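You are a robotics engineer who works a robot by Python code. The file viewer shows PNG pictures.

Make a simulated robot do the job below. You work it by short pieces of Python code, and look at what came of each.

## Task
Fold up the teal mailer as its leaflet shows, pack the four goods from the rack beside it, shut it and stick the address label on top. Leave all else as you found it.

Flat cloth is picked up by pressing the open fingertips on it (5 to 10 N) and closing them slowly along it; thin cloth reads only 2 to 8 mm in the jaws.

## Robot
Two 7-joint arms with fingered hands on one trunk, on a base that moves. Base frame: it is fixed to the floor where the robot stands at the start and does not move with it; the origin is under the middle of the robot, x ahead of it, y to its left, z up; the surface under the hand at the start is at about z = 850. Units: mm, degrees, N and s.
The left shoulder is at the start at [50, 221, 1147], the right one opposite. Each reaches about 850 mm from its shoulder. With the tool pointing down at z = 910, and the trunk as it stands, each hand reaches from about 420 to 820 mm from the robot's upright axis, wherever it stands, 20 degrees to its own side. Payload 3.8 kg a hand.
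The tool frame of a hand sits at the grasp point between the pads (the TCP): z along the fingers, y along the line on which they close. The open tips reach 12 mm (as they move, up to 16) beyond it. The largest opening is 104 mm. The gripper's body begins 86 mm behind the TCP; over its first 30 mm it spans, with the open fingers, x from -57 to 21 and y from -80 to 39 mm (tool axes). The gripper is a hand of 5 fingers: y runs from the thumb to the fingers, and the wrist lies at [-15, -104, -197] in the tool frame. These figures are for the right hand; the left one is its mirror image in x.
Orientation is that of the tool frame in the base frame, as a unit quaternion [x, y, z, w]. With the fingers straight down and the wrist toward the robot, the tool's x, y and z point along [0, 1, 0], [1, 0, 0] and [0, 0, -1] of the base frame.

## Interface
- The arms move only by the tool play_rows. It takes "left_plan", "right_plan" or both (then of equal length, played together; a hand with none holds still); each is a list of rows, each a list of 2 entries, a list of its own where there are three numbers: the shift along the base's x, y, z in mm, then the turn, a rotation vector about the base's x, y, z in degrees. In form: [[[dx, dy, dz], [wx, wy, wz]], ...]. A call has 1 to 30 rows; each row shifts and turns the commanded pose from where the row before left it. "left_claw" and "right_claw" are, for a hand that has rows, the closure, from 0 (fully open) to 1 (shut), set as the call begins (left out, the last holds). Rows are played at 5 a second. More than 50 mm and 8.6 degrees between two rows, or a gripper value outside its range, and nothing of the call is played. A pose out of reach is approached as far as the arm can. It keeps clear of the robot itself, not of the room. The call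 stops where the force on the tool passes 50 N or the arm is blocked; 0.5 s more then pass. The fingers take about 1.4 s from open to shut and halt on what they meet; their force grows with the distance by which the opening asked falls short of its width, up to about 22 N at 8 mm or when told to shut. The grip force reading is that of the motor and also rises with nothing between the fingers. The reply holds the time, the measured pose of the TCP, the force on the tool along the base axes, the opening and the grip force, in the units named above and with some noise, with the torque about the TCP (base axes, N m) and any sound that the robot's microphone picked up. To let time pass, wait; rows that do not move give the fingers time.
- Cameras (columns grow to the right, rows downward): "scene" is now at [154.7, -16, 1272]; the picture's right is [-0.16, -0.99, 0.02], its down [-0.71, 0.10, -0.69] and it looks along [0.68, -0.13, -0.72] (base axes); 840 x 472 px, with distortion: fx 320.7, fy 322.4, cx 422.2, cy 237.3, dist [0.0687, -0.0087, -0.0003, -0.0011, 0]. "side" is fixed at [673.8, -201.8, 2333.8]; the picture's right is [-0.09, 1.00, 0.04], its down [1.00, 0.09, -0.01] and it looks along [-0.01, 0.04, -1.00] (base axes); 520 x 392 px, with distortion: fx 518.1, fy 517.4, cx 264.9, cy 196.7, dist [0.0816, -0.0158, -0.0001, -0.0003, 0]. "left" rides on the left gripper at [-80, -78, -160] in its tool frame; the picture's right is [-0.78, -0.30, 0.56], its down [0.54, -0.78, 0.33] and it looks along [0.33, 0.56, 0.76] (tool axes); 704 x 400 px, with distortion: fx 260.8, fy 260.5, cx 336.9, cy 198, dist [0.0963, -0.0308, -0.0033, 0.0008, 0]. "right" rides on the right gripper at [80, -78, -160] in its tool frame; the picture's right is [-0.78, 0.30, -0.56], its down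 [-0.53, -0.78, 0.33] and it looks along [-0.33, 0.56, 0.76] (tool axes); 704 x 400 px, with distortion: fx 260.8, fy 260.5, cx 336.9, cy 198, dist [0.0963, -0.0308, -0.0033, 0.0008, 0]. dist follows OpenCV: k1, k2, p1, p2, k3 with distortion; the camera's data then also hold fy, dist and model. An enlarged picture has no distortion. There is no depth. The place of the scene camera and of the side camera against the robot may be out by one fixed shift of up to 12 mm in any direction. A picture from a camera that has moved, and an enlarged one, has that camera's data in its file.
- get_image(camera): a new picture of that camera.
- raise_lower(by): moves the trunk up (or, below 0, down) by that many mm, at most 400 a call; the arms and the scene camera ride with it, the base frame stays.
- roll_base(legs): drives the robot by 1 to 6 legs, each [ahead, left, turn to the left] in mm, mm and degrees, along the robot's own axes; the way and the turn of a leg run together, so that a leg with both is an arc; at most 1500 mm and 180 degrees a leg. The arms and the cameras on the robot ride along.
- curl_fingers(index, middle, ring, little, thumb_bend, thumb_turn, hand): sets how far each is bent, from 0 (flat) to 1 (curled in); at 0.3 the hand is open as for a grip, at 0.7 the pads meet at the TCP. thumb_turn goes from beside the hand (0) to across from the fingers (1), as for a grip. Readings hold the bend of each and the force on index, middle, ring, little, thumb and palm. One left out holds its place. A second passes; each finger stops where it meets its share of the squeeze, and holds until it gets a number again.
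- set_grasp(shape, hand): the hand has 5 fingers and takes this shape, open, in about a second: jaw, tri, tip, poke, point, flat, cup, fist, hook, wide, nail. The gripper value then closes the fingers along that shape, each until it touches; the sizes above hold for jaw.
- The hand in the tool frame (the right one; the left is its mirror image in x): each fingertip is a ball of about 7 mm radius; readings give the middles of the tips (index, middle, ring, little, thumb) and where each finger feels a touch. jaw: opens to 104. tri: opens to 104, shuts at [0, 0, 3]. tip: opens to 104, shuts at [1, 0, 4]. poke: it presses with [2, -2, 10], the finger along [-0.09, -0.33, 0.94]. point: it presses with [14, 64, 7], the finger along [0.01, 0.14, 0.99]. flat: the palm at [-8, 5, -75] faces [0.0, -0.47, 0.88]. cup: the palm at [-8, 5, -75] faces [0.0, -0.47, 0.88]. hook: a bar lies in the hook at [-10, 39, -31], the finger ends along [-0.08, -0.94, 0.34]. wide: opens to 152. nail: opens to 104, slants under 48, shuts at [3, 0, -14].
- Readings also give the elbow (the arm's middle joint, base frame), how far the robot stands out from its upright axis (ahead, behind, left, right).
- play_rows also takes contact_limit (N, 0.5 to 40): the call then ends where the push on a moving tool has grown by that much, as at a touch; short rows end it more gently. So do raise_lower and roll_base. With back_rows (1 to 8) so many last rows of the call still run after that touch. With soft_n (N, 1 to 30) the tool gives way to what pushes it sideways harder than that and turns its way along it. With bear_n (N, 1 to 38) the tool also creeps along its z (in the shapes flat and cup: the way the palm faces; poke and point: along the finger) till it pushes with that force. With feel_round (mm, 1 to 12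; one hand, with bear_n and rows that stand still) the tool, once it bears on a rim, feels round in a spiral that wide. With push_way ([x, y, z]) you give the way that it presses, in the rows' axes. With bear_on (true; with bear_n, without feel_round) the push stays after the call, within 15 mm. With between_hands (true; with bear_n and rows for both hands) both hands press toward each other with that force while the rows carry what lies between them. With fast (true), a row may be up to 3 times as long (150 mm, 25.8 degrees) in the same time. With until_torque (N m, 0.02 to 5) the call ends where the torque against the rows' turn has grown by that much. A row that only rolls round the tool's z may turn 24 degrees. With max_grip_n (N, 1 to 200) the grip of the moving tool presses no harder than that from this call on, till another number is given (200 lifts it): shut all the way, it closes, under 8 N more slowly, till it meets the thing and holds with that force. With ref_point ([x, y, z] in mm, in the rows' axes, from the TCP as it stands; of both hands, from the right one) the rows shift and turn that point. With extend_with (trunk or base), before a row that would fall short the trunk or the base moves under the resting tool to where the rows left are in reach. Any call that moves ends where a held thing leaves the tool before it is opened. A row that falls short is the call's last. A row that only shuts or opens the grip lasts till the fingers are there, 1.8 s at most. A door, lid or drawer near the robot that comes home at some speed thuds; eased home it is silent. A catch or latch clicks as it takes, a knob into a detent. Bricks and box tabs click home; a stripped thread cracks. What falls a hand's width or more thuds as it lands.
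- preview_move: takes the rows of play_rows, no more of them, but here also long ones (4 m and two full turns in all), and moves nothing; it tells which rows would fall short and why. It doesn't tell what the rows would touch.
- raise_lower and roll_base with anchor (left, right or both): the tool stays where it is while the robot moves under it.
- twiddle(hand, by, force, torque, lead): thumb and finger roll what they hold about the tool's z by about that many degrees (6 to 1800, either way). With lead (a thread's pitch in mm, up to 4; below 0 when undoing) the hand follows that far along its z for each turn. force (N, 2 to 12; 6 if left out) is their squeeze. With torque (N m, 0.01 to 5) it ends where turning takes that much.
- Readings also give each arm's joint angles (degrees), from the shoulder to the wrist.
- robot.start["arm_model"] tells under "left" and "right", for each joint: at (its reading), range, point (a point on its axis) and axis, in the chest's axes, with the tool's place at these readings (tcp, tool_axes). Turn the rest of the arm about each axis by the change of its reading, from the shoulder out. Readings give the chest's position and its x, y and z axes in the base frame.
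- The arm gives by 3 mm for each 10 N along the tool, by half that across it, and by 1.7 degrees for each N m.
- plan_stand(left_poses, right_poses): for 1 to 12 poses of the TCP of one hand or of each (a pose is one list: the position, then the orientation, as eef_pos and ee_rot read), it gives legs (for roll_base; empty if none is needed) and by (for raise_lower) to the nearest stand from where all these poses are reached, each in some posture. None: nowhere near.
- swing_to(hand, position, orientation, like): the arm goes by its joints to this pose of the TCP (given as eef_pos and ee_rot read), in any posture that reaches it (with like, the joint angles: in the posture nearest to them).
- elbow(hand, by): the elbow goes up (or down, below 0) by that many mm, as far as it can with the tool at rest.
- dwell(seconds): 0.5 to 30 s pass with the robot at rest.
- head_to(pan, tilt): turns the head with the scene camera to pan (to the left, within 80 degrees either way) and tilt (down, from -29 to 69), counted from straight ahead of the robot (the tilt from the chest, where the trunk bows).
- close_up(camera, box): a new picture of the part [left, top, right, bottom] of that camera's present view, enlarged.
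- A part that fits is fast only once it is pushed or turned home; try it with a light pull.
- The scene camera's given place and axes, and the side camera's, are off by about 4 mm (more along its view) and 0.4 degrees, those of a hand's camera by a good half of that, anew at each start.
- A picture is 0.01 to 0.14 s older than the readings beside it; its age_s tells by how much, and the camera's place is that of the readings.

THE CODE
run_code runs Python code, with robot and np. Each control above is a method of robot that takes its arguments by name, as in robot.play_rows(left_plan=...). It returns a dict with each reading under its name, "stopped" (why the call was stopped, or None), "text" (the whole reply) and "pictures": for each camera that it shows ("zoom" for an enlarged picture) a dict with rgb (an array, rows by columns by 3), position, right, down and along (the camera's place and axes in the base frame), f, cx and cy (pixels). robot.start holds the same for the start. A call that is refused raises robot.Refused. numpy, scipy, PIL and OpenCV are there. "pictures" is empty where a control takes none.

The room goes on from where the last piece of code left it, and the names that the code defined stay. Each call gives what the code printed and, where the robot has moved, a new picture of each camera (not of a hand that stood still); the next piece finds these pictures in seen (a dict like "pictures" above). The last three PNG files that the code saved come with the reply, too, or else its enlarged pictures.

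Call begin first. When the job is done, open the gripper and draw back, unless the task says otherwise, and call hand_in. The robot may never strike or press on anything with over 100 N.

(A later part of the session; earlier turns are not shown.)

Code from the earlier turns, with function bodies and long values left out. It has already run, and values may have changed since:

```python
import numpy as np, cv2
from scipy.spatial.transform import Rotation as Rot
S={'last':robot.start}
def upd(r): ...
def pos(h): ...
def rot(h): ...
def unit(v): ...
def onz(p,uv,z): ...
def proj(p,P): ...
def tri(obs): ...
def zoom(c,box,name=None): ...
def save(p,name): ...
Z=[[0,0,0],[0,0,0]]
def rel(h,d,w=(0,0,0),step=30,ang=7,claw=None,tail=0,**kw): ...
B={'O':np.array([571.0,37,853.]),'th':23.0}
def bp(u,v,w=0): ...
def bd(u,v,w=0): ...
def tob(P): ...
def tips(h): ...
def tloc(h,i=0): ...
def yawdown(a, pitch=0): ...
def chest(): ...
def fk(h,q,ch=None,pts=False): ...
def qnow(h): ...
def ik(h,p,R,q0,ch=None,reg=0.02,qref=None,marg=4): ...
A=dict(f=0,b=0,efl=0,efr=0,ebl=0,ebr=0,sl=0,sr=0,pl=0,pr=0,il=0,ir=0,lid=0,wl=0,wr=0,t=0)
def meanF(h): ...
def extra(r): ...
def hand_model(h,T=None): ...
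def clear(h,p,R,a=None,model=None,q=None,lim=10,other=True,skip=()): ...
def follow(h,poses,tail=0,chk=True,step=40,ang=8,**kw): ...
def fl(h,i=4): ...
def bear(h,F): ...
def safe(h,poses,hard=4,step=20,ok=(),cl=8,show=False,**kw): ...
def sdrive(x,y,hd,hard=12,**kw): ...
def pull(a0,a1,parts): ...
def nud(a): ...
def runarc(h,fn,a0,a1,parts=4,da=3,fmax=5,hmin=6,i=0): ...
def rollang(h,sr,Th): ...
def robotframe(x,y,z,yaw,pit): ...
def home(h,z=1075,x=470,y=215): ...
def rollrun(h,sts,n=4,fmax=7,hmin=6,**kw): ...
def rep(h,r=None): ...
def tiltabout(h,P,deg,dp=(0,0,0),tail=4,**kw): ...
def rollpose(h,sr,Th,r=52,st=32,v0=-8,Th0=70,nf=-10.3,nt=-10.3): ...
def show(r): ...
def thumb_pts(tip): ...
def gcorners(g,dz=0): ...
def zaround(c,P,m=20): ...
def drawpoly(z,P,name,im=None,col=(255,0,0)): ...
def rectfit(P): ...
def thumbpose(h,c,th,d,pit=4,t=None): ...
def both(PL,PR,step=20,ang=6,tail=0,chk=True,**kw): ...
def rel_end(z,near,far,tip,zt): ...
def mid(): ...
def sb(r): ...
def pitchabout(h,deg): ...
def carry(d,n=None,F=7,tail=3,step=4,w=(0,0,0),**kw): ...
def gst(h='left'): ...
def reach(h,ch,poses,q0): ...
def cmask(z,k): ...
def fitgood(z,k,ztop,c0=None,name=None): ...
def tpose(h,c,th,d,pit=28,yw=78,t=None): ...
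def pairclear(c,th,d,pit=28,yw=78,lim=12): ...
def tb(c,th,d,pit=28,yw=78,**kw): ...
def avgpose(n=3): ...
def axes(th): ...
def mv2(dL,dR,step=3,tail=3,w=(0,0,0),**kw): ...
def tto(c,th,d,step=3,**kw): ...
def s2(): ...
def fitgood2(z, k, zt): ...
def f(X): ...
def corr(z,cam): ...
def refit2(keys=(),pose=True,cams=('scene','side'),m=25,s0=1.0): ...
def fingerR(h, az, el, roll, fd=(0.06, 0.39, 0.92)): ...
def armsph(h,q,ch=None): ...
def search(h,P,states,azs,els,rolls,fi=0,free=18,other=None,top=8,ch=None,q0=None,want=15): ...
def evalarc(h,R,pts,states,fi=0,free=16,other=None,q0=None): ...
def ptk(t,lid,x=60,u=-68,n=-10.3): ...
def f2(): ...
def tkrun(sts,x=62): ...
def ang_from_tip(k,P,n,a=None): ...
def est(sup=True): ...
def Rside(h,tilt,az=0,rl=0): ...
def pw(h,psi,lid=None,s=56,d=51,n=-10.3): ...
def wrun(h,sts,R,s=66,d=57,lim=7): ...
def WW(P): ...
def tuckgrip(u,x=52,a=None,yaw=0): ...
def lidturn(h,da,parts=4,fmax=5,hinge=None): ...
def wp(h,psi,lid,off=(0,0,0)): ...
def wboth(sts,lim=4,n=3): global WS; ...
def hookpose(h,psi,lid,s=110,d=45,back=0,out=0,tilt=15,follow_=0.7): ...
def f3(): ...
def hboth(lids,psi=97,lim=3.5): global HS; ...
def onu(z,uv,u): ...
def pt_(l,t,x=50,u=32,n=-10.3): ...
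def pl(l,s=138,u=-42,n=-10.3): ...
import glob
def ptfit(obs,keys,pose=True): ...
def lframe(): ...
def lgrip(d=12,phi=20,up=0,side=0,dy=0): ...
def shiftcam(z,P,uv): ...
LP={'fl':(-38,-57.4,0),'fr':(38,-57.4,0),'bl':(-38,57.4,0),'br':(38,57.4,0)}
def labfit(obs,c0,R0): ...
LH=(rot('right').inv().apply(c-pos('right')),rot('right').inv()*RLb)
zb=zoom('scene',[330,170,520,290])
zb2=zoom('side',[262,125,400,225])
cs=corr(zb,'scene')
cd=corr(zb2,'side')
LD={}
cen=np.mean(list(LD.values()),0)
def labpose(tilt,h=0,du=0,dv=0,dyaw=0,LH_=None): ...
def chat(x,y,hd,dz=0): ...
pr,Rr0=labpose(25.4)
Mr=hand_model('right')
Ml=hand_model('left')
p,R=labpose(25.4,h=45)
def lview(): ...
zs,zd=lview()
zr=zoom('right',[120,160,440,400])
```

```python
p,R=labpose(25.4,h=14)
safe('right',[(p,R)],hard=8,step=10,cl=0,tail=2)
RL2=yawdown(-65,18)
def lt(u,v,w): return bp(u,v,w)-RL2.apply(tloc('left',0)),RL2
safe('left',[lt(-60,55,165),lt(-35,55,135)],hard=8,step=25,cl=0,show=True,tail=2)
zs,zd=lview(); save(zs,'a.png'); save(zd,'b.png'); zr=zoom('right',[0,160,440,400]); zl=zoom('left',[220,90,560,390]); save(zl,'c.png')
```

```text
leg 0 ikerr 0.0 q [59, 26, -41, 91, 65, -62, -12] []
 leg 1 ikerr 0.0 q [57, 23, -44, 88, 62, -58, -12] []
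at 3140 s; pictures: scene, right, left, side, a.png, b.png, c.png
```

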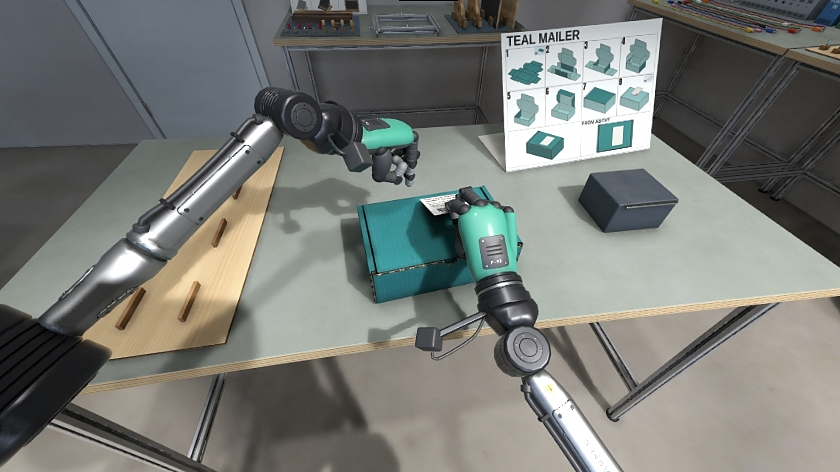

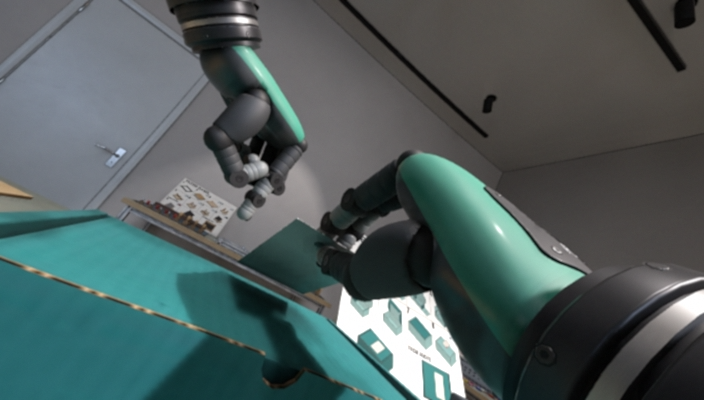

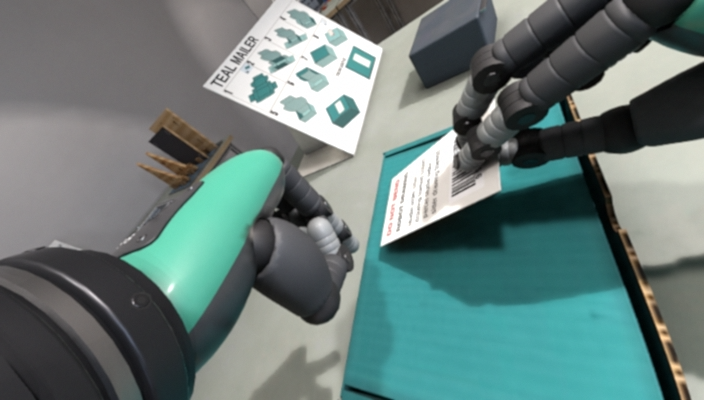

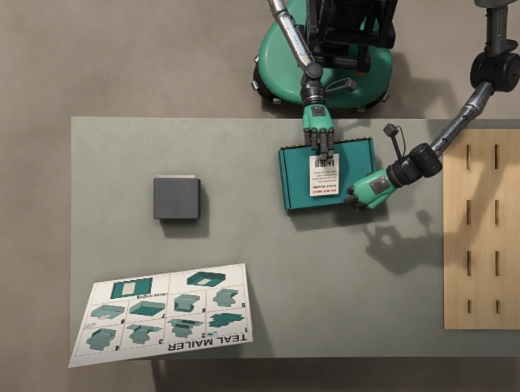

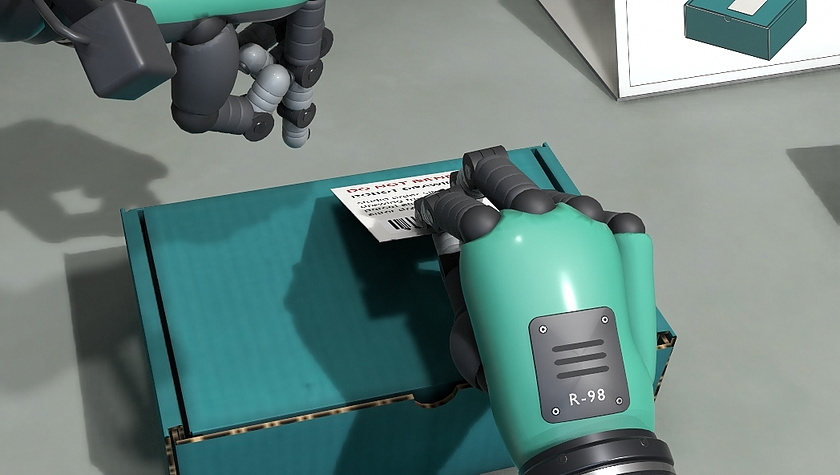

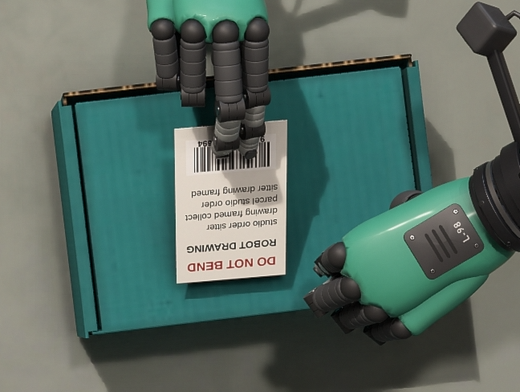

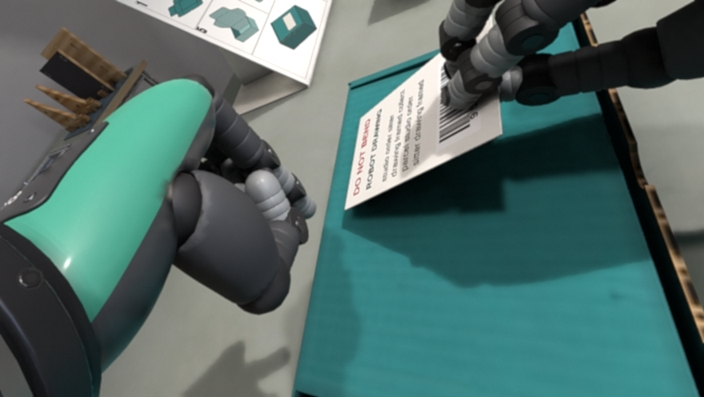

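```python
def lidframe(z,uvs):
    P=onz(z,uvs,932.5); BL,BR,FR,FL=P; ex=unit((BR-BL)+(FR-FL)); ey=np.array([-ex[1],ex[0],0]); o=(BL+BR)/2-83.3*ey
    print('lid',[[round(float((q-o)@ex),1),round(float((q-o)@ey),1)] for q in P],'th',np.degrees(np.arctan2(ey[1],ey[0])).round(1),'o',o.round(1))
    return lambda X:np.c_[(X-o)@ex,(X-o)@ey,X[:,2]-932.5]
cd=corr(zd,'side'); g=lidframe(cd,[(428,295),(101,332),(76,103),(402,64)])
print(g(onz(cd,[(285,275),(177,283)],947)).round(1),g(onz(cd,[(287,120),(175,128)],996)).round(1))
cs=corr(zs,'scene')
print('scene lid',tob(onz(cs,[(143,209),(532,147),(189,432)],932.5)).round(1))
print('left cam lid BR',tob(onz(zl,[(352,89),(296,393)],932.5)).round(1))
for k,o in {'bl':[(cs,(330,189)),(cd,(285,275)),(zl,(345,209))],'br':[(cd,(177,283)),(zl,(360,118))],'fl':[(cs,(380,241)),(cd,(287,120)),(zl,(501,135))]}.items():
    X,er=tri(o); print(k,tob(X).round(1),er)
print({k:tob(pos('right')+rot('right').apply(LH[0]+LH[1].apply(v))).round(1).tolist() for k,v in LP.items()})
save(zr,'a.png'); save(zoom('side',[295,140,355,210]),'b.png')
```

```text
lid [[-116.3, 84.0], [116.3, 82.6], [114.9, -78.6], [-117.4, -80.0]] th 11.7 o [580.2  22.4 932.5]
[[-14.5  58.   14.5]
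 [ 61.1  54.8  14.5]] [[-19.1 -45.5  63.5]
 [ 56.6 -48.7  63.5]]
scene lid [[-117.    86.3   79.5]
 [ 115.    85.9   79.5]
 [-117.5  -76.4   79.5]]
left cam lid BR [[ 116.4   79.6   79.5]
 [-115.2   81.8   79.5]]
bl [-14.1  58.2  94.1] [2.5, 1.8, 0.8]
br [62.8 55.4 94. ] [0.9, 0.9]
fl [-18.4 -43.8 144. ] [1.5, 2.5, 1.2]
{'fl': [-17.4, -45.7, 144.0], 'fr': [58.6, -45.6, 144.1], 'bl': [-17.5, 58.0, 94.7], 'br': [58.5, 58.0, 94.7]}
at 3140 s; pictures: a.png, b.png
```

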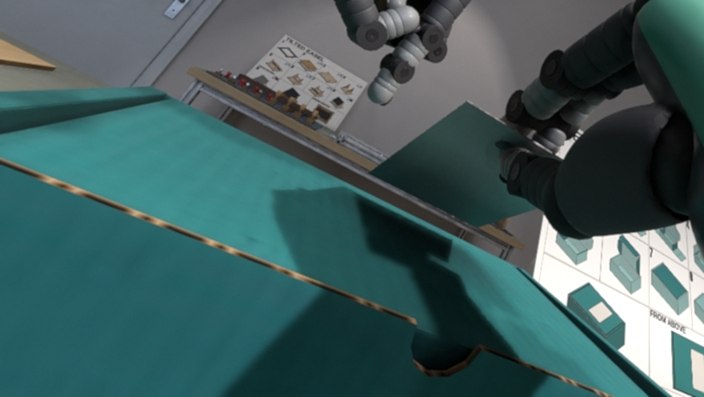

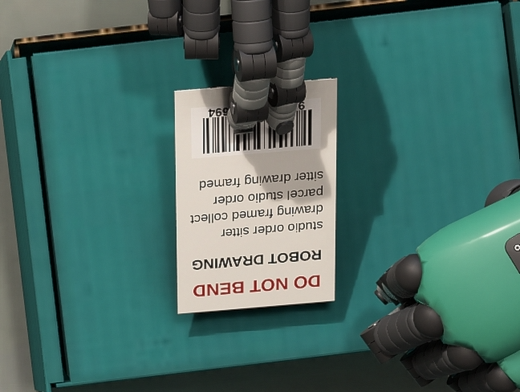

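```python
def setLH(far,dyaw,tilt):
    RLab=Rot.from_euler('z',B['th']-90+dyaw,degrees=True)*Rot.from_euler('x',-tilt,degrees=True)
    c=bp(*far)-RLab.apply([0,57.4,0]); return (rot('right').inv().apply(c-pos('right')),rot('right').inv()*RLab)
LH=setLH((23.5,56.6,94.2),-2.45,25.6)
p,R=labpose(25.0,h=6)
safe('right',[(p,R)],hard=8,step=4,cl=0,tail=3)
zs,zd=lview(); save(zd,'a.png'); zl=zoom('left',[220,90,560,390]); save(zl,'b.png')
def corners(z):
    r=z['rgb'].astype(int); M=((r[...,0]>95)&(r[...,0]>r[...,1]-8)&(r[...,0]>r[...,2])).astype(np.uint8)
    return M
zz=zoom('side',[295,140,355,210]); save(zz,'c.png')
print({k:proj(corr(zz,'side'),np.array([pos('right')+rot('right').apply(LH[0]+LH[1].apply(v))+[-0.3,2.2,0]]))[0].round(0).tolist() for k,v in LP.items()})
```

```text
{'fl': [340.0, 76.0], 'fr': [180.0, 94.0], 'bl': [346.0, 298.0], 'br': [191.0, 316.0]}
at 3141 s; pictures: scene, right, side, a.png, b.png, c.png
```

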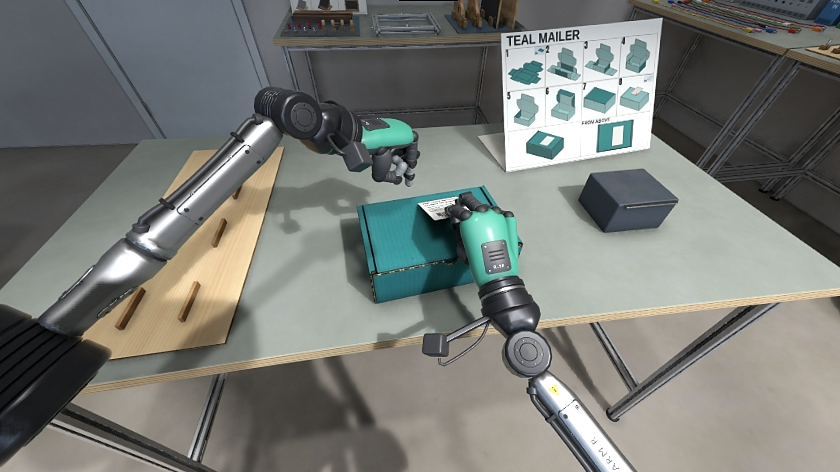

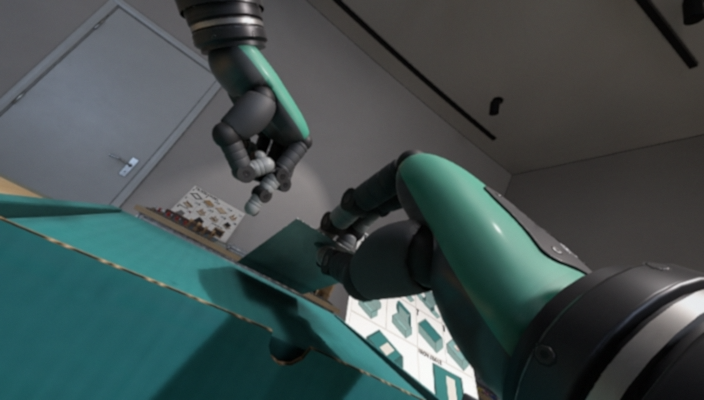

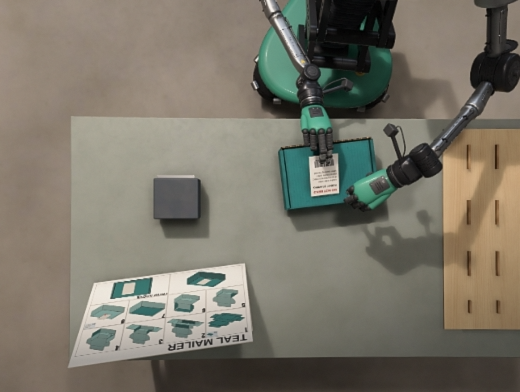

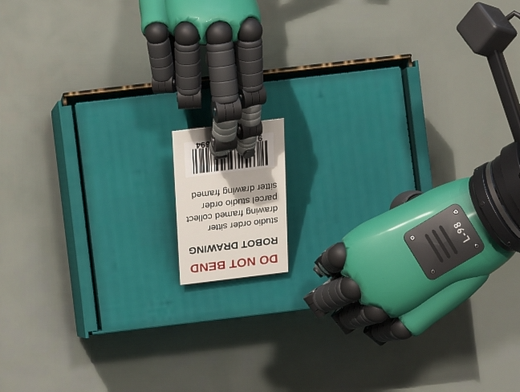

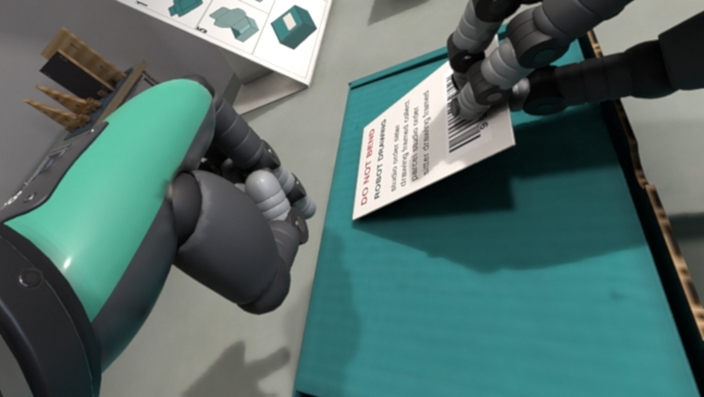

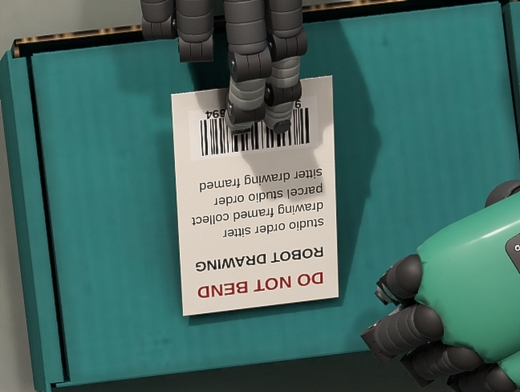

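```python
cd=corr(zz,'side')
print(g(onz(cd,[(339,297),(183,316)],936)).round(1),g(onz(cd,[(332,75),(171,94)],985)).round(1))
print(g(onz(cd,[(501,4),(32,55),(64,384)],932.5)).round(1))
cs=corr(zs,'scene')
for k,o in {'bl':[(cd,(339,297)),(zl,(353,220))],'br':[(cd,(183,316)),(zl,(364,128))],'fl':[(cd,(332,75)),(zl,(515,145))]}.items():
    X,er=tri(o); print(k,tob(X).round(1),er)
print({k:tob(pos('right')+rot('right').apply(LH[0]+LH[1].apply(v))).round(1).tolist() for k,v in LP.items()})
print(meanF('right'),np.array([tob(t) for t in tips('right')]).round(1))
```

```text
[[-19.2  56.1   3.5]
 [ 57.6  56.4   3.5]] [[-19.1 -48.   52.5]
 [ 57.4 -47.8  52.5]]
[[-116.2  -76.9    0. ]
 [ 115.3  -78.1    0. ]
 [ 118.6   82.4    0. ]]
bl [-16.9  56.3  85.1] [0.4, 0.4]
br [59.7 56.8 85.5] [0.7, 0.7]
fl [-17.  -46.7 133. ] [1.5, 1.5]
{'fl': [-17.7, -47.4, 135.4], 'fr': [58.3, -47.6, 135.3], 'bl': [-17.5, 56.8, 87.0], 'br': [58.5, 56.6, 86.9]}
[-0.33 -0.05 -0.12] [[   9.2  -29.8  134. ]
 [  27.   -30.   135.7]
 [  42.3  -98.6  148.9]
 [  53.9 -104.6  149.5]
 [  18.3  -34.9  124.4]]
at 3141 s; pictures: none, as the robot has not moved
```

```python
p1=pos('right')+bd(0.5,1.5,-6.5); R1=rot('right')
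r=follow('right',[(p1,R1)],step=2,tail=3); print(meanF('right'),S['last']['right_finger forces'],extra(r))
safe('left',[lt(15,52,120),lt(20,51,100)],hard=4,step=12,cl=0,show=True,tail=2)
print(tob(tips('left')[0]).round(1),meanF('left'))
zl=zoom('left',[220,90,560,390]); save(zl,'a.png'); zz=zoom('side',[295,140,355,210]); save(zz,'b.png'); zs,zd=lview(); save(zs,'c.png')
```

```text
[-0.19 -0.27 -0.06] [3.4, 3.3, 0.1, 0.1, 6.6, 0.0] left_mean force: [-0.33, -0.07, -0.11] / right_mean force: [-0.19, -0.27, -0.06] / right_touch: [[8.8, -1.4, 3.5], [-8.9, -1.0, 3.0], -, -, [-0.2, -0.8, 3.2]] / stops so far: 1, the hardest at 53 N
 leg 0 ikerr 0.0 q [59, 16, -47, 81, 57, -56, -10] []
 leg 1 ikerr 0.0 q [58, 15, -48, 80, 56, -53, -11] []
[ 21.1  51.1 102.5] [ 0.1  -0.2  -0.48]
at 3144 s; pictures: scene, right, left, side, a.png, b.png, c.png
```

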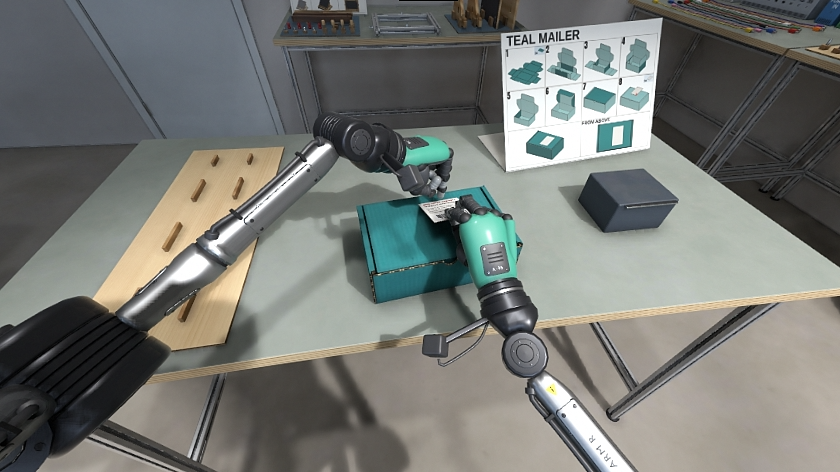

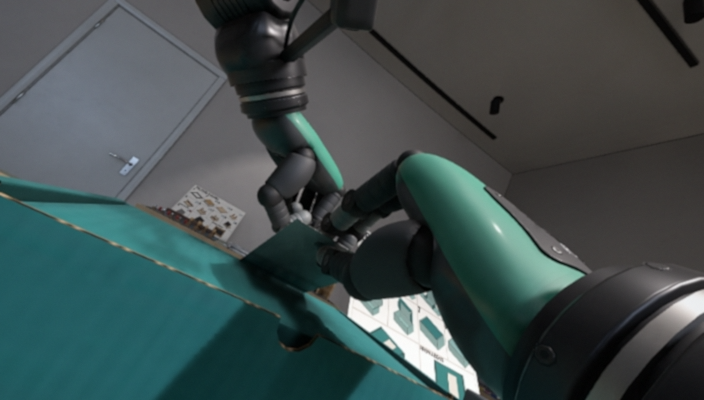

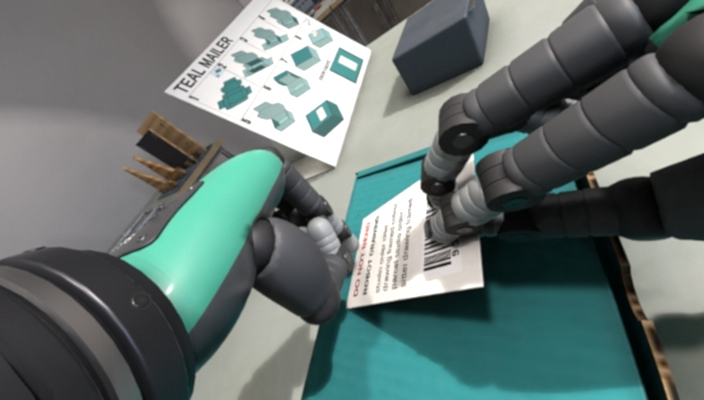

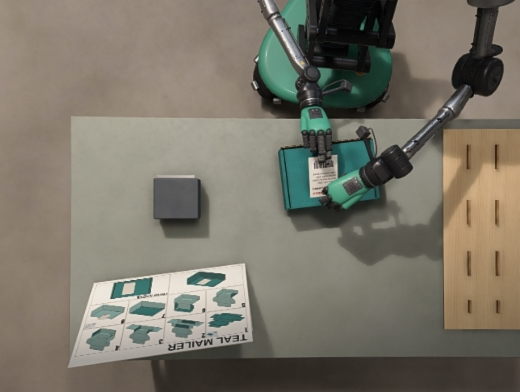

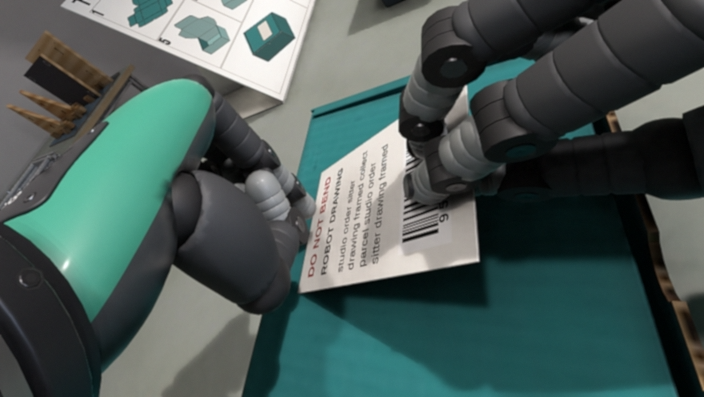

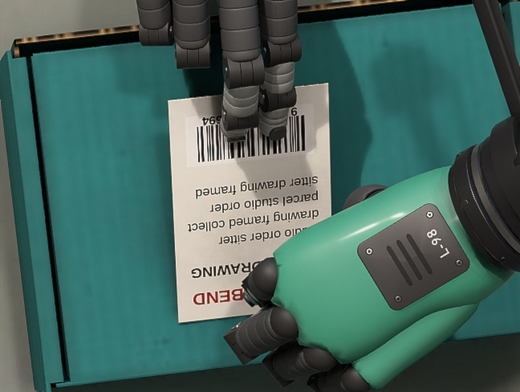

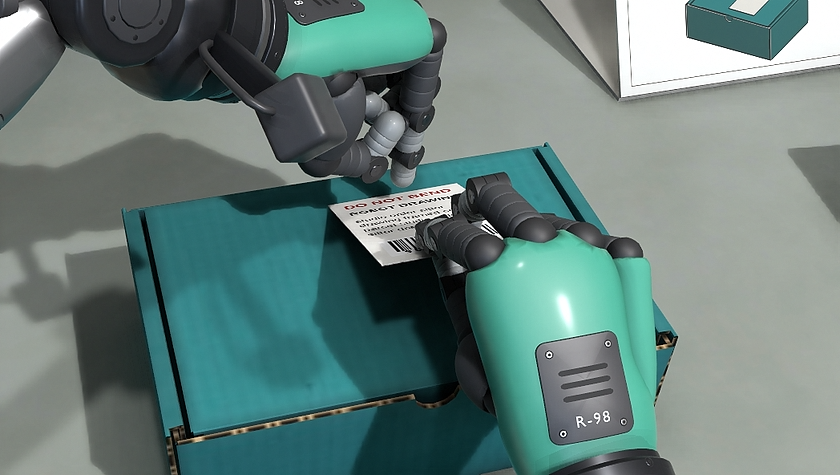

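```python
pin0=pos('right')+rot('right').apply([0,0,3.3]); R0=rot('right'); b0=tob(pin0); far=np.array([57.8,80.0]); d0=b0[1:]-far; rad=np.linalg.norm(d0); a0=np.degrees(np.arctan2(d0[1],-d0[0])); print(b0.round(1),rad,a0)
def arcp(a,dphi,dv=0):
    R=Rot.from_rotvec(-bd(1,0,0)*dphi,degrees=True)*R0
    return bp(b0[0],far[0]-rad*np.cos(np.radians(a))+dv,far[1]+rad*np.sin(np.radians(a)))-R.apply([0,0,3.3]),R
Mr=hand_model('right')
for a,dp in [(a0,0),(20,3),(17,8),(15,12),(13,18),(10,28)]:
    p,R=arcp(a,dp); print(a,dp,np.degrees(np.arcsin(-R.apply([0,0,1])[2])).round(1),clear('right',p,R,None,Mr,None,30)[:4])
```

```text
[ 18.4 -30.4 123.7] 98.42050308055947 26.380929223748215
26.380929223748215 0 18.9 [(17.7, 'thumb', 'f'), (17.7, 'thumb', 'lid'), (20.4, 'thumb', 't')]
20 3 21.9 [(10.3, 'thumb', 'lid'), (10.9, 'thumb', 'f'), (13.3, 'thumb', 't'), (29.2, 'middle', 'lid')]
17 8 26.9 [(7.9, 'thumb', 'lid'), (10.5, 'thumb', 'f'), (12.0, 'thumb', 't'), (24.1, 'middle', 'lid')]
15 12 30.9 [(6.4, 'thumb', 'lid'), (9.9, 'thumb', 'f'), (11.1, 'thumb', 't'), (20.6, 'middle', 'lid')]
13 18 36.9 [(5.8, 'thumb', 'lid'), (10.9, 'thumb', 'f'), (11.2, 'thumb', 't'), (17.0, 'middle', 'lid')]
10 28 46.9 [(4.9, 'thumb', 'lid'), (11.1, 'thumb', 't'), (11.3, 'index', 'lid'), (11.3, 'middle', 'lid')]
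at 3144 s; pictures: none, as the robot has not moved
```

```python
r=follow('right',[arcp(23,3),arcp(20,6)],step=2,ang=1.2,tail=3); print(meanF('right'),S['last']['right_finger forces'],S['last']['right_touch'])
zz=zoom('side',[295,140,355,210]); save(zz,'a.png'); zl=zoom('left',[220,90,560,390]); save(zl,'b.png')
zr=zoom('right',[150,180,400,350]); save(zr,'c.png')
```

```text
[-0.12  0.15  0.46] [3.8, 2.5, 0.0, 0.0, 6.0, 0.0] [[8.6, 0.2, 4.7], [-9.4, -0.6, 3.8], None, None, [-0.2, -1.2, 1.5]]
at 3146 s; pictures: scene, right, side, a.png, b.png, c.png
```

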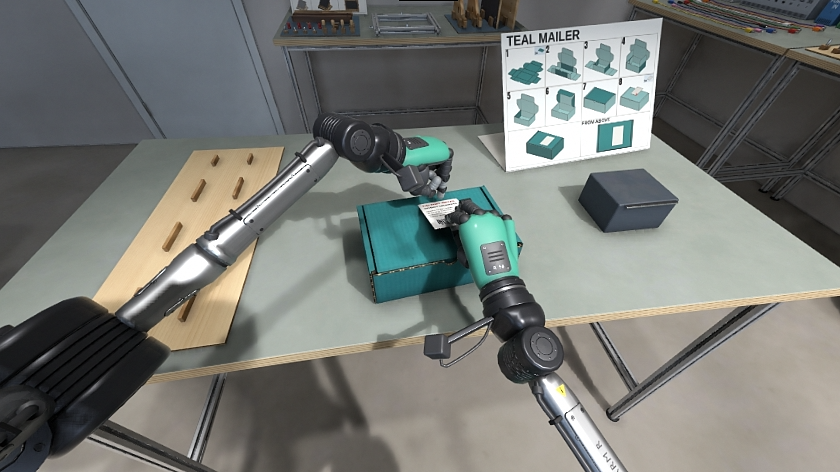

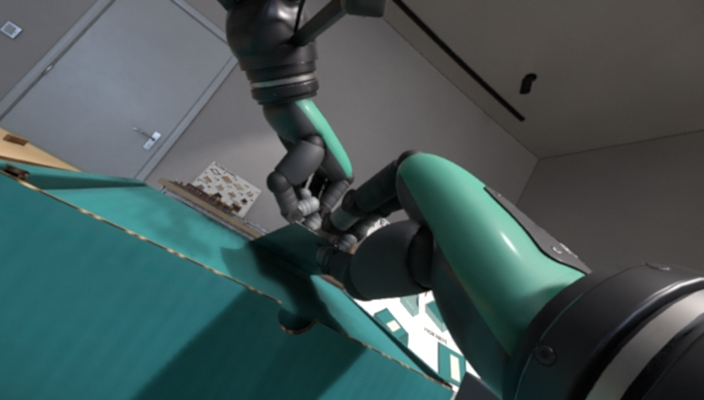

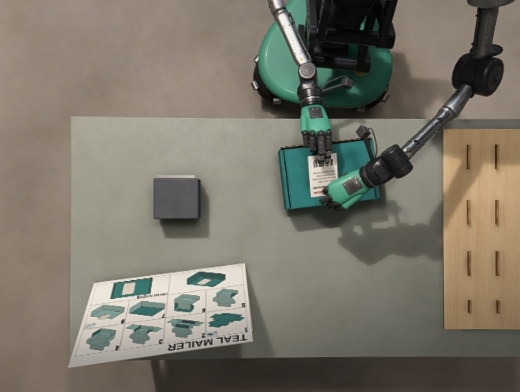

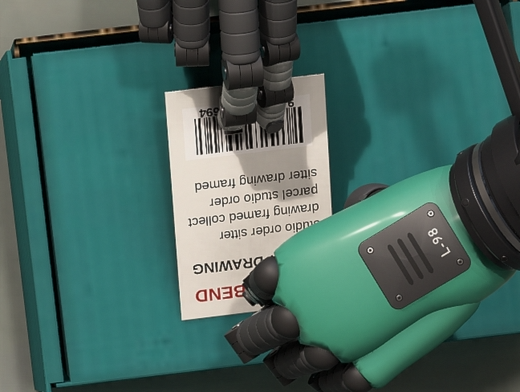

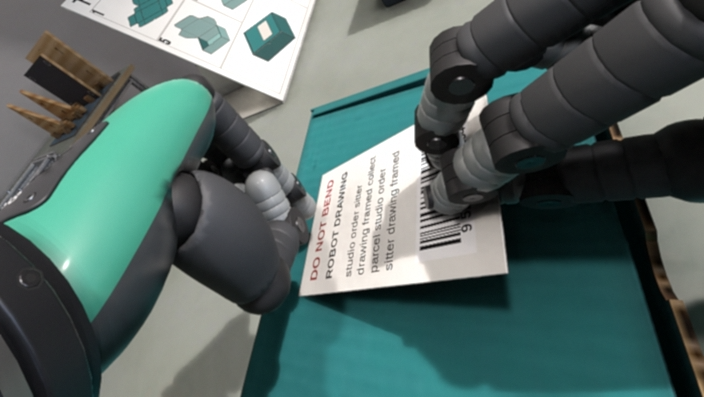

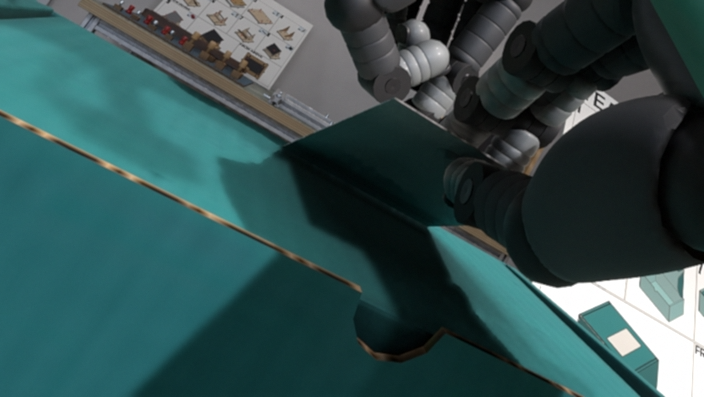

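```python
cd=corr(zz,'side')
print(g(onz(cd,[(181,320)],933.5)).round(1),g(onz(cd,[(325,73),(164,91)],972)).round(1))
for k,o in {'br':[(cd,(181,320)),(zl,(322,176))],'fl':[(cd,(325,73)),(zl,(508,273))]}.items():
    X,er=tri(o); print(k,tob(X).round(1),er)
print(tob(onz(zl,[(300,295),(322,176)],933.5)).round(1))
follow('left',[lt(20,49,96)],step=3,tail=2)
for w in [93,91.5,90,88.5,87,85.5]:
    r=follow('left',[lt(20,49,w)],step=2,tail=3); F=meanF('left'); print(w,F.round(2),S['last']['left_finger forces'][0],meanF('right').round(2),tob(tips('left')[0]).round(1))
    if S['last']['left_finger forces'][0]>1.8: break
zz=zoom('side',[295,140,355,210]); save(zz,'a.png'); zl=zoom('left',[220,90,560,390]); save(zl,'b.png')
```

```text
[[58.4 58.2  1. ]] [[-18.5 -50.3  39.5]
 [ 58.7 -50.5  39.5]]
br [59.6 59.  79.2] [1.2, 1.2]
fl [-16.8 -49.2 119.2] [1.4, 1.4]
[[-16.1  57.5  80.5]
 [ 57.8  58.8  80.5]]
93 [ 0.32  0.07 -0.24] 0.0 [-0.17  0.13  0.26] [19.1 49.5 92.9]
91.5 [-0.17 -0.37 -0.01] 0.0 [-0.31 -0.17  0.56] [20.3 49.2 92. ]
90 [0.24 0.33 0.91] 0.5 [0.14 0.07 0.2 ] [23.3 50.  91.7]
88.5 [ 1.13 -0.57  4.33] 4.3 [-0.25  0.41 -0.24] [21.  50.8 90.9]
at 3152 s; pictures: scene, left, side, a.png, b.png
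```

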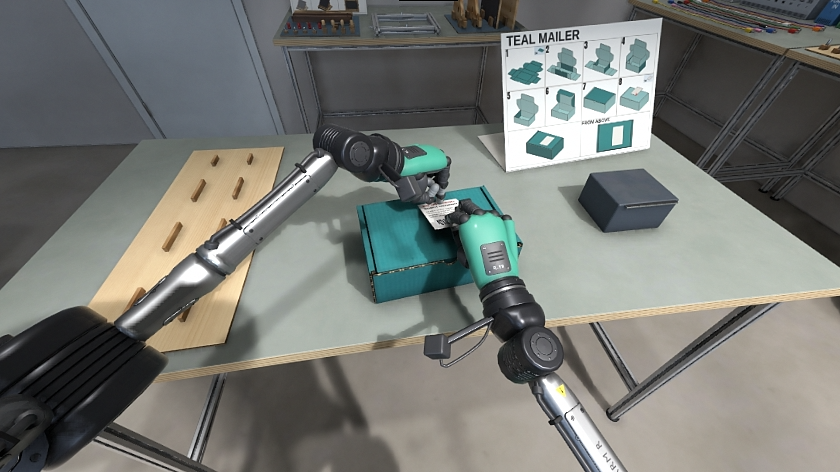

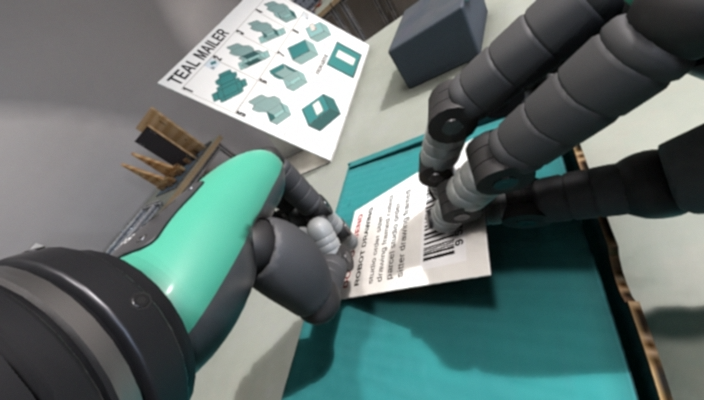

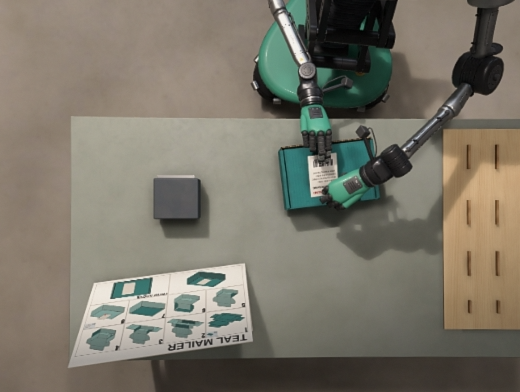

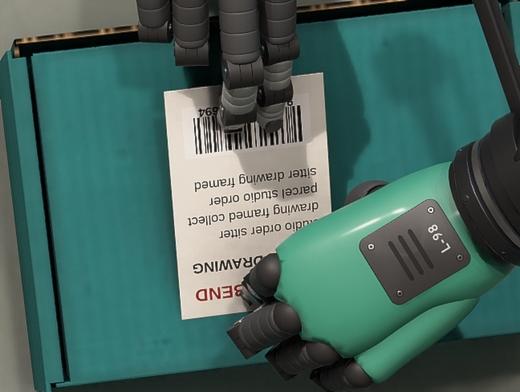

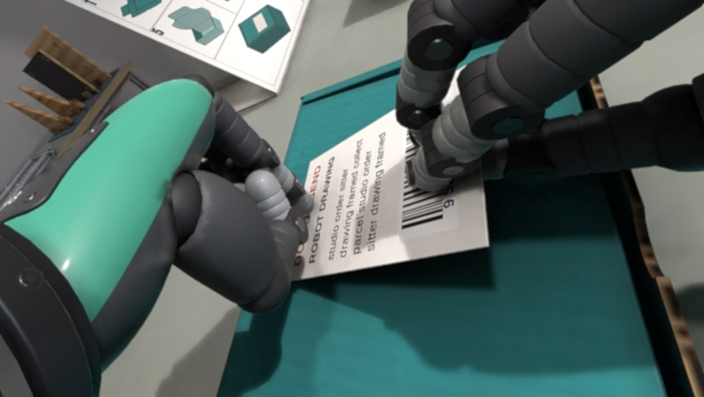

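```python
r=bear('left',2.5); print(meanF('left').round(2),r['stopped'])
r=rel('right',(0,0,0),claw=0.9,tail=6); print(r['stopped'],S['last']['right_grip_width'],S['last']['right_finger forces'],meanF('right').round(2),meanF('left').round(2))
zl=zoom('left',[220,90,560,390]); save(zl,'a.png'); zr=zoom('right',[150,180,400,350]); save(zr,'b.png'); zz=zoom('side',[295,140,355,210]); save(zz,'c.png')
print(np.array([tob(t) for t in tips('right')]).round(1))
```

```text
[ 1.55 -0.58  3.18] None
None 8.9 [0.1, 0.0, 0.0, 0.1, 0.3, 0.0] [ 0.02  0.16 -0.25] [-0.14  0.36  2.55]
[[   8.6  -27.9  120.1]
 [  27.1  -28.4  120.7]
 [  42.3  -97.3  137.1]
 [  53.9 -103.2  138.3]
 [  17.5  -39.   100.4]]
at 3157 s; pictures: scene, right, side, a.png, b.png, c.png
```

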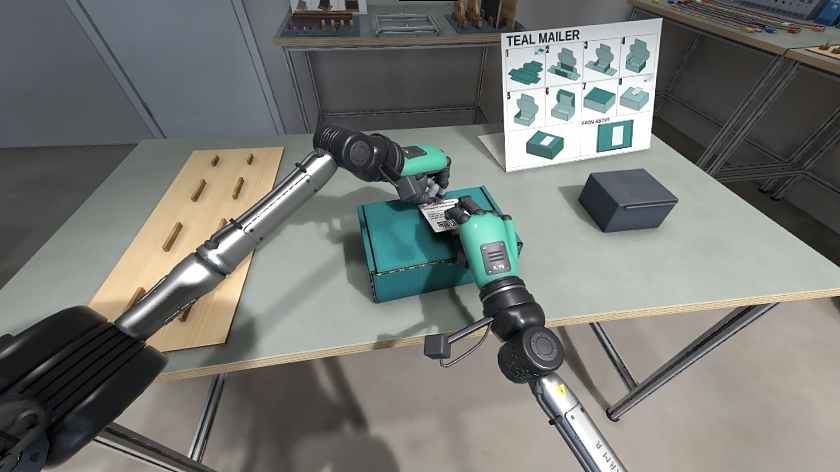

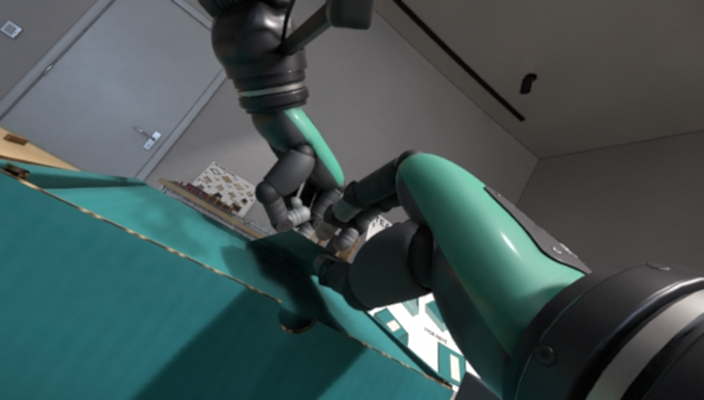

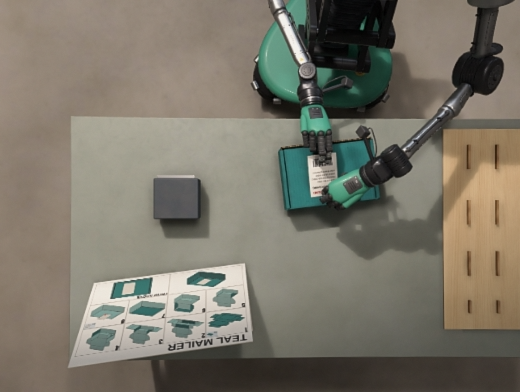

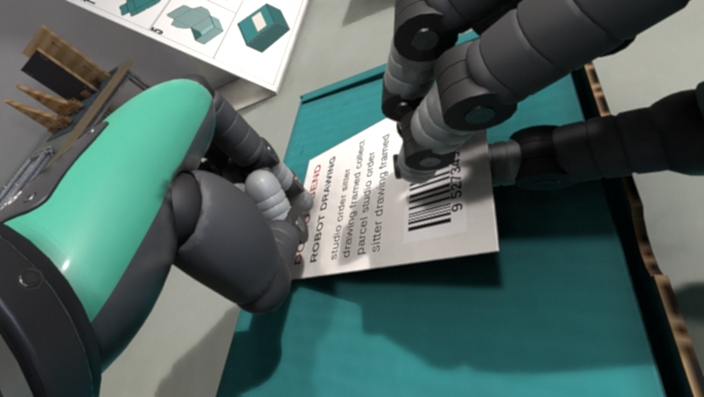

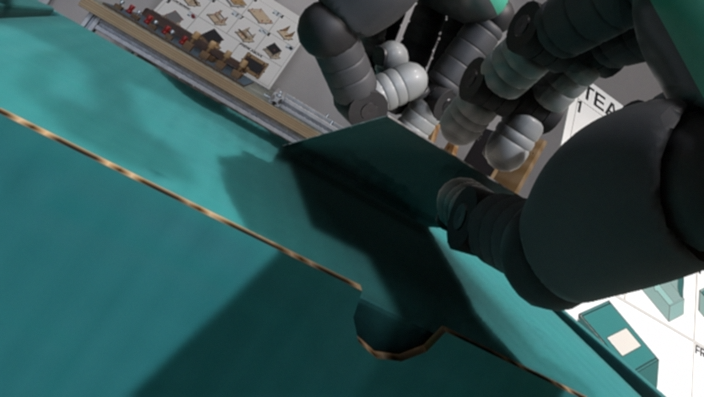

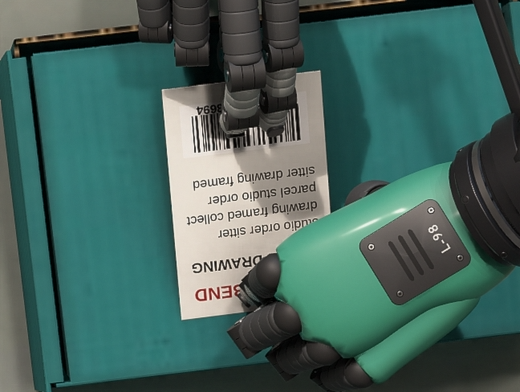

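```python
p0=pos('right'); R0=rot('right')
for d in [10,18,26,36]:
    r=follow('right',[(p0+bd(0,-d,0),R0)],step=2,tail=3,contact_limit=3); print(d,r['stopped'],S['last']['right_finger forces'],meanF('right').round(2),meanF('left').round(2))
    if r['stopped']: break
zl=zoom('left',[220,90,560,390]); save(zl,'a.png'); zr=zoom('right',[150,180,400,350]); save(zr,'b.png'); zz=zoom('side',[295,140,355,210]); save(zz,'c.png')
```

```text
10 None [0.0, 0.0, 0.1, 0.0, 0.2, 0.0] [-0.22 -0.09 -0.01] [0.02 0.21 1.76]
18 None [0.0, 0.1, 0.0, 0.0, 0.1, 0.0] [-0.1  -0.06 -0.35] [-0.07  0.17  2.46]
26 None [0.0, 0.1, 0.0, 0.1, 0.0, 0.0] [-0.17  0.    0.35] [-0.34  0.34  1.6 ]
36 None [0.1, 0.0, 0.0, 0.0, 0.0, 0.0] [ 0.03 -0.08  0.31] [-0.95  0.84  2.73]
at 3164 s; pictures: scene, right, left, side, a.png, b.png, c.png
```

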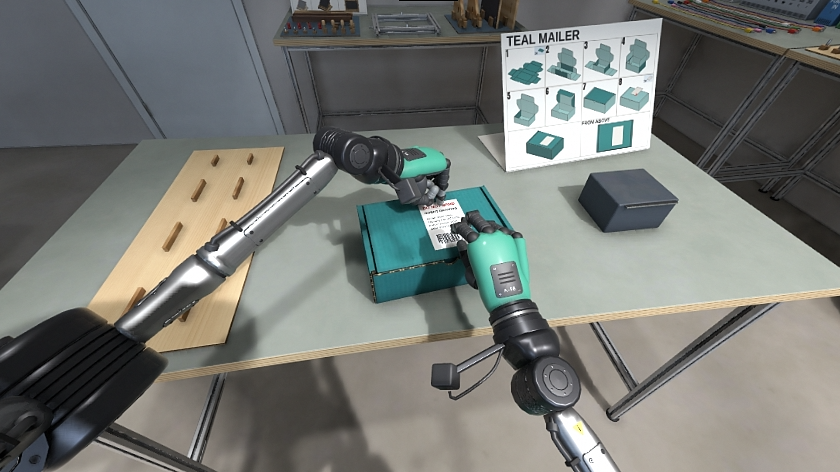

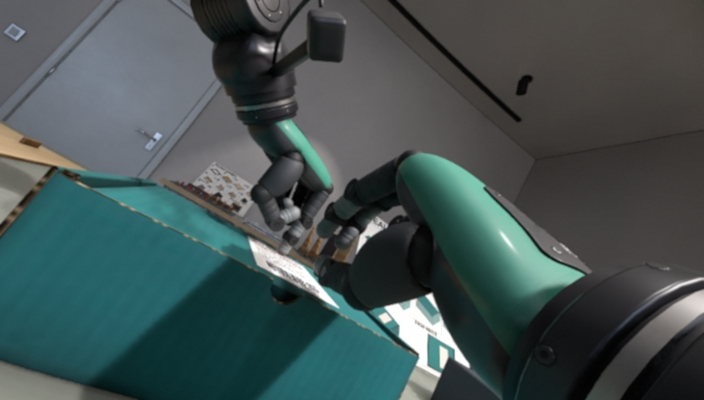

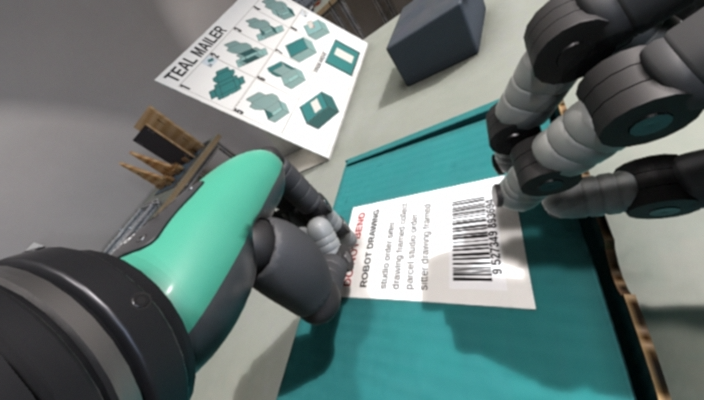

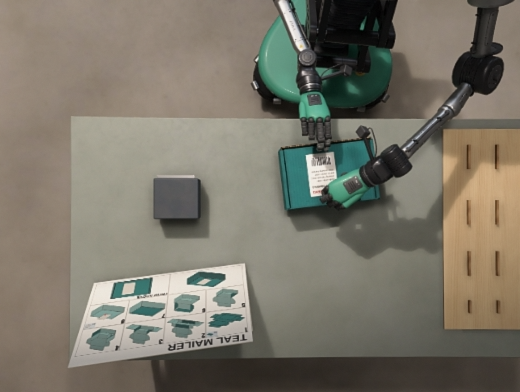

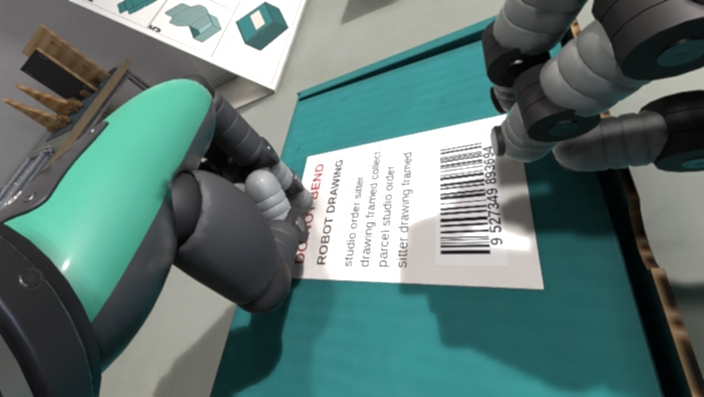

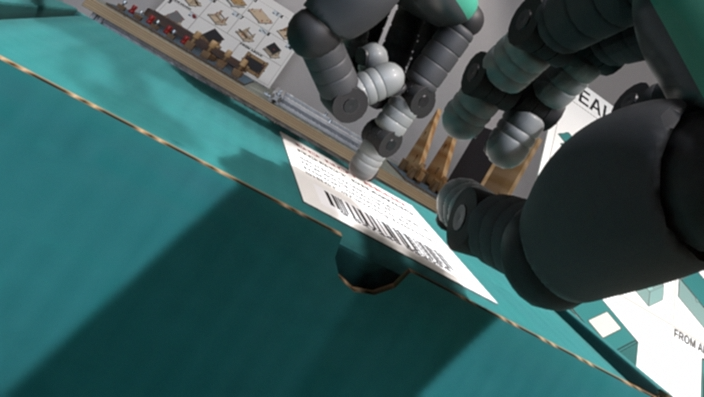

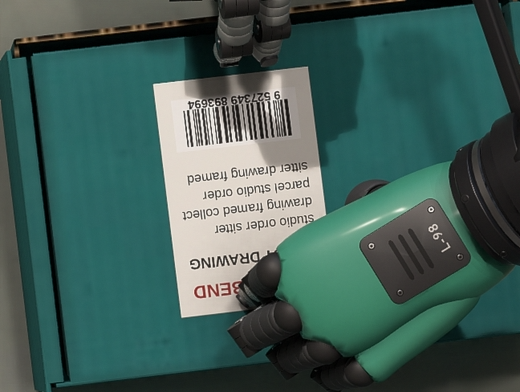

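```python
cd=corr(zz,'side'); print(g(onz(cd,[(308,67),(153,83),(180,317)],932.5)).round(1))
safe('right',[(pos('right')+bd(20,-25,40),rot('right')),(pos('right')+bd(130,-30,90),rot('right'))],hard=4,step=20,cl=0)
def lpress(u,v,F,hold=8):
    follow('left',[(pos('left')+[0,0,max(0,96-tob(tips('left')[0])[2])],RL2),lt(u,v,96),lt(u,v,90)],step=12,tail=1)
    r=upd(robot.play_rows(left_plan=[Z]*hold,bear_n=F,push_way=[0,0,-1]))
    print((u,v),meanF('left').round(1),S['last']['left_finger forces'][0],tob(tips('left')[0]).round(1),r['stopped'],[l for l in r['text'].split('\n') if 'sound' in l or 'heard' in l])
    return r
r=lpress(20,45,6); r=lpress(20,0,6)
zl=zoom('left',[220,90,560,390]); save(zl,'a.png'); zs,zd=lview(); save(zs,'b.png')
```

```text
[[-18.1 -57.    0. ]
 [ 58.3 -57.9   0. ]
 [ 58.6  56.7   0. ]]
(20, 45) [0.2 0.5 4.8] 6.2 [17.5 44.3 85.1] None []
(20, 0) [0.1 0.7 4.8] 5.2 [21.3  1.6 85.5] None []
at 3173 s; pictures: scene, right, left, side, a.png, b.png
```

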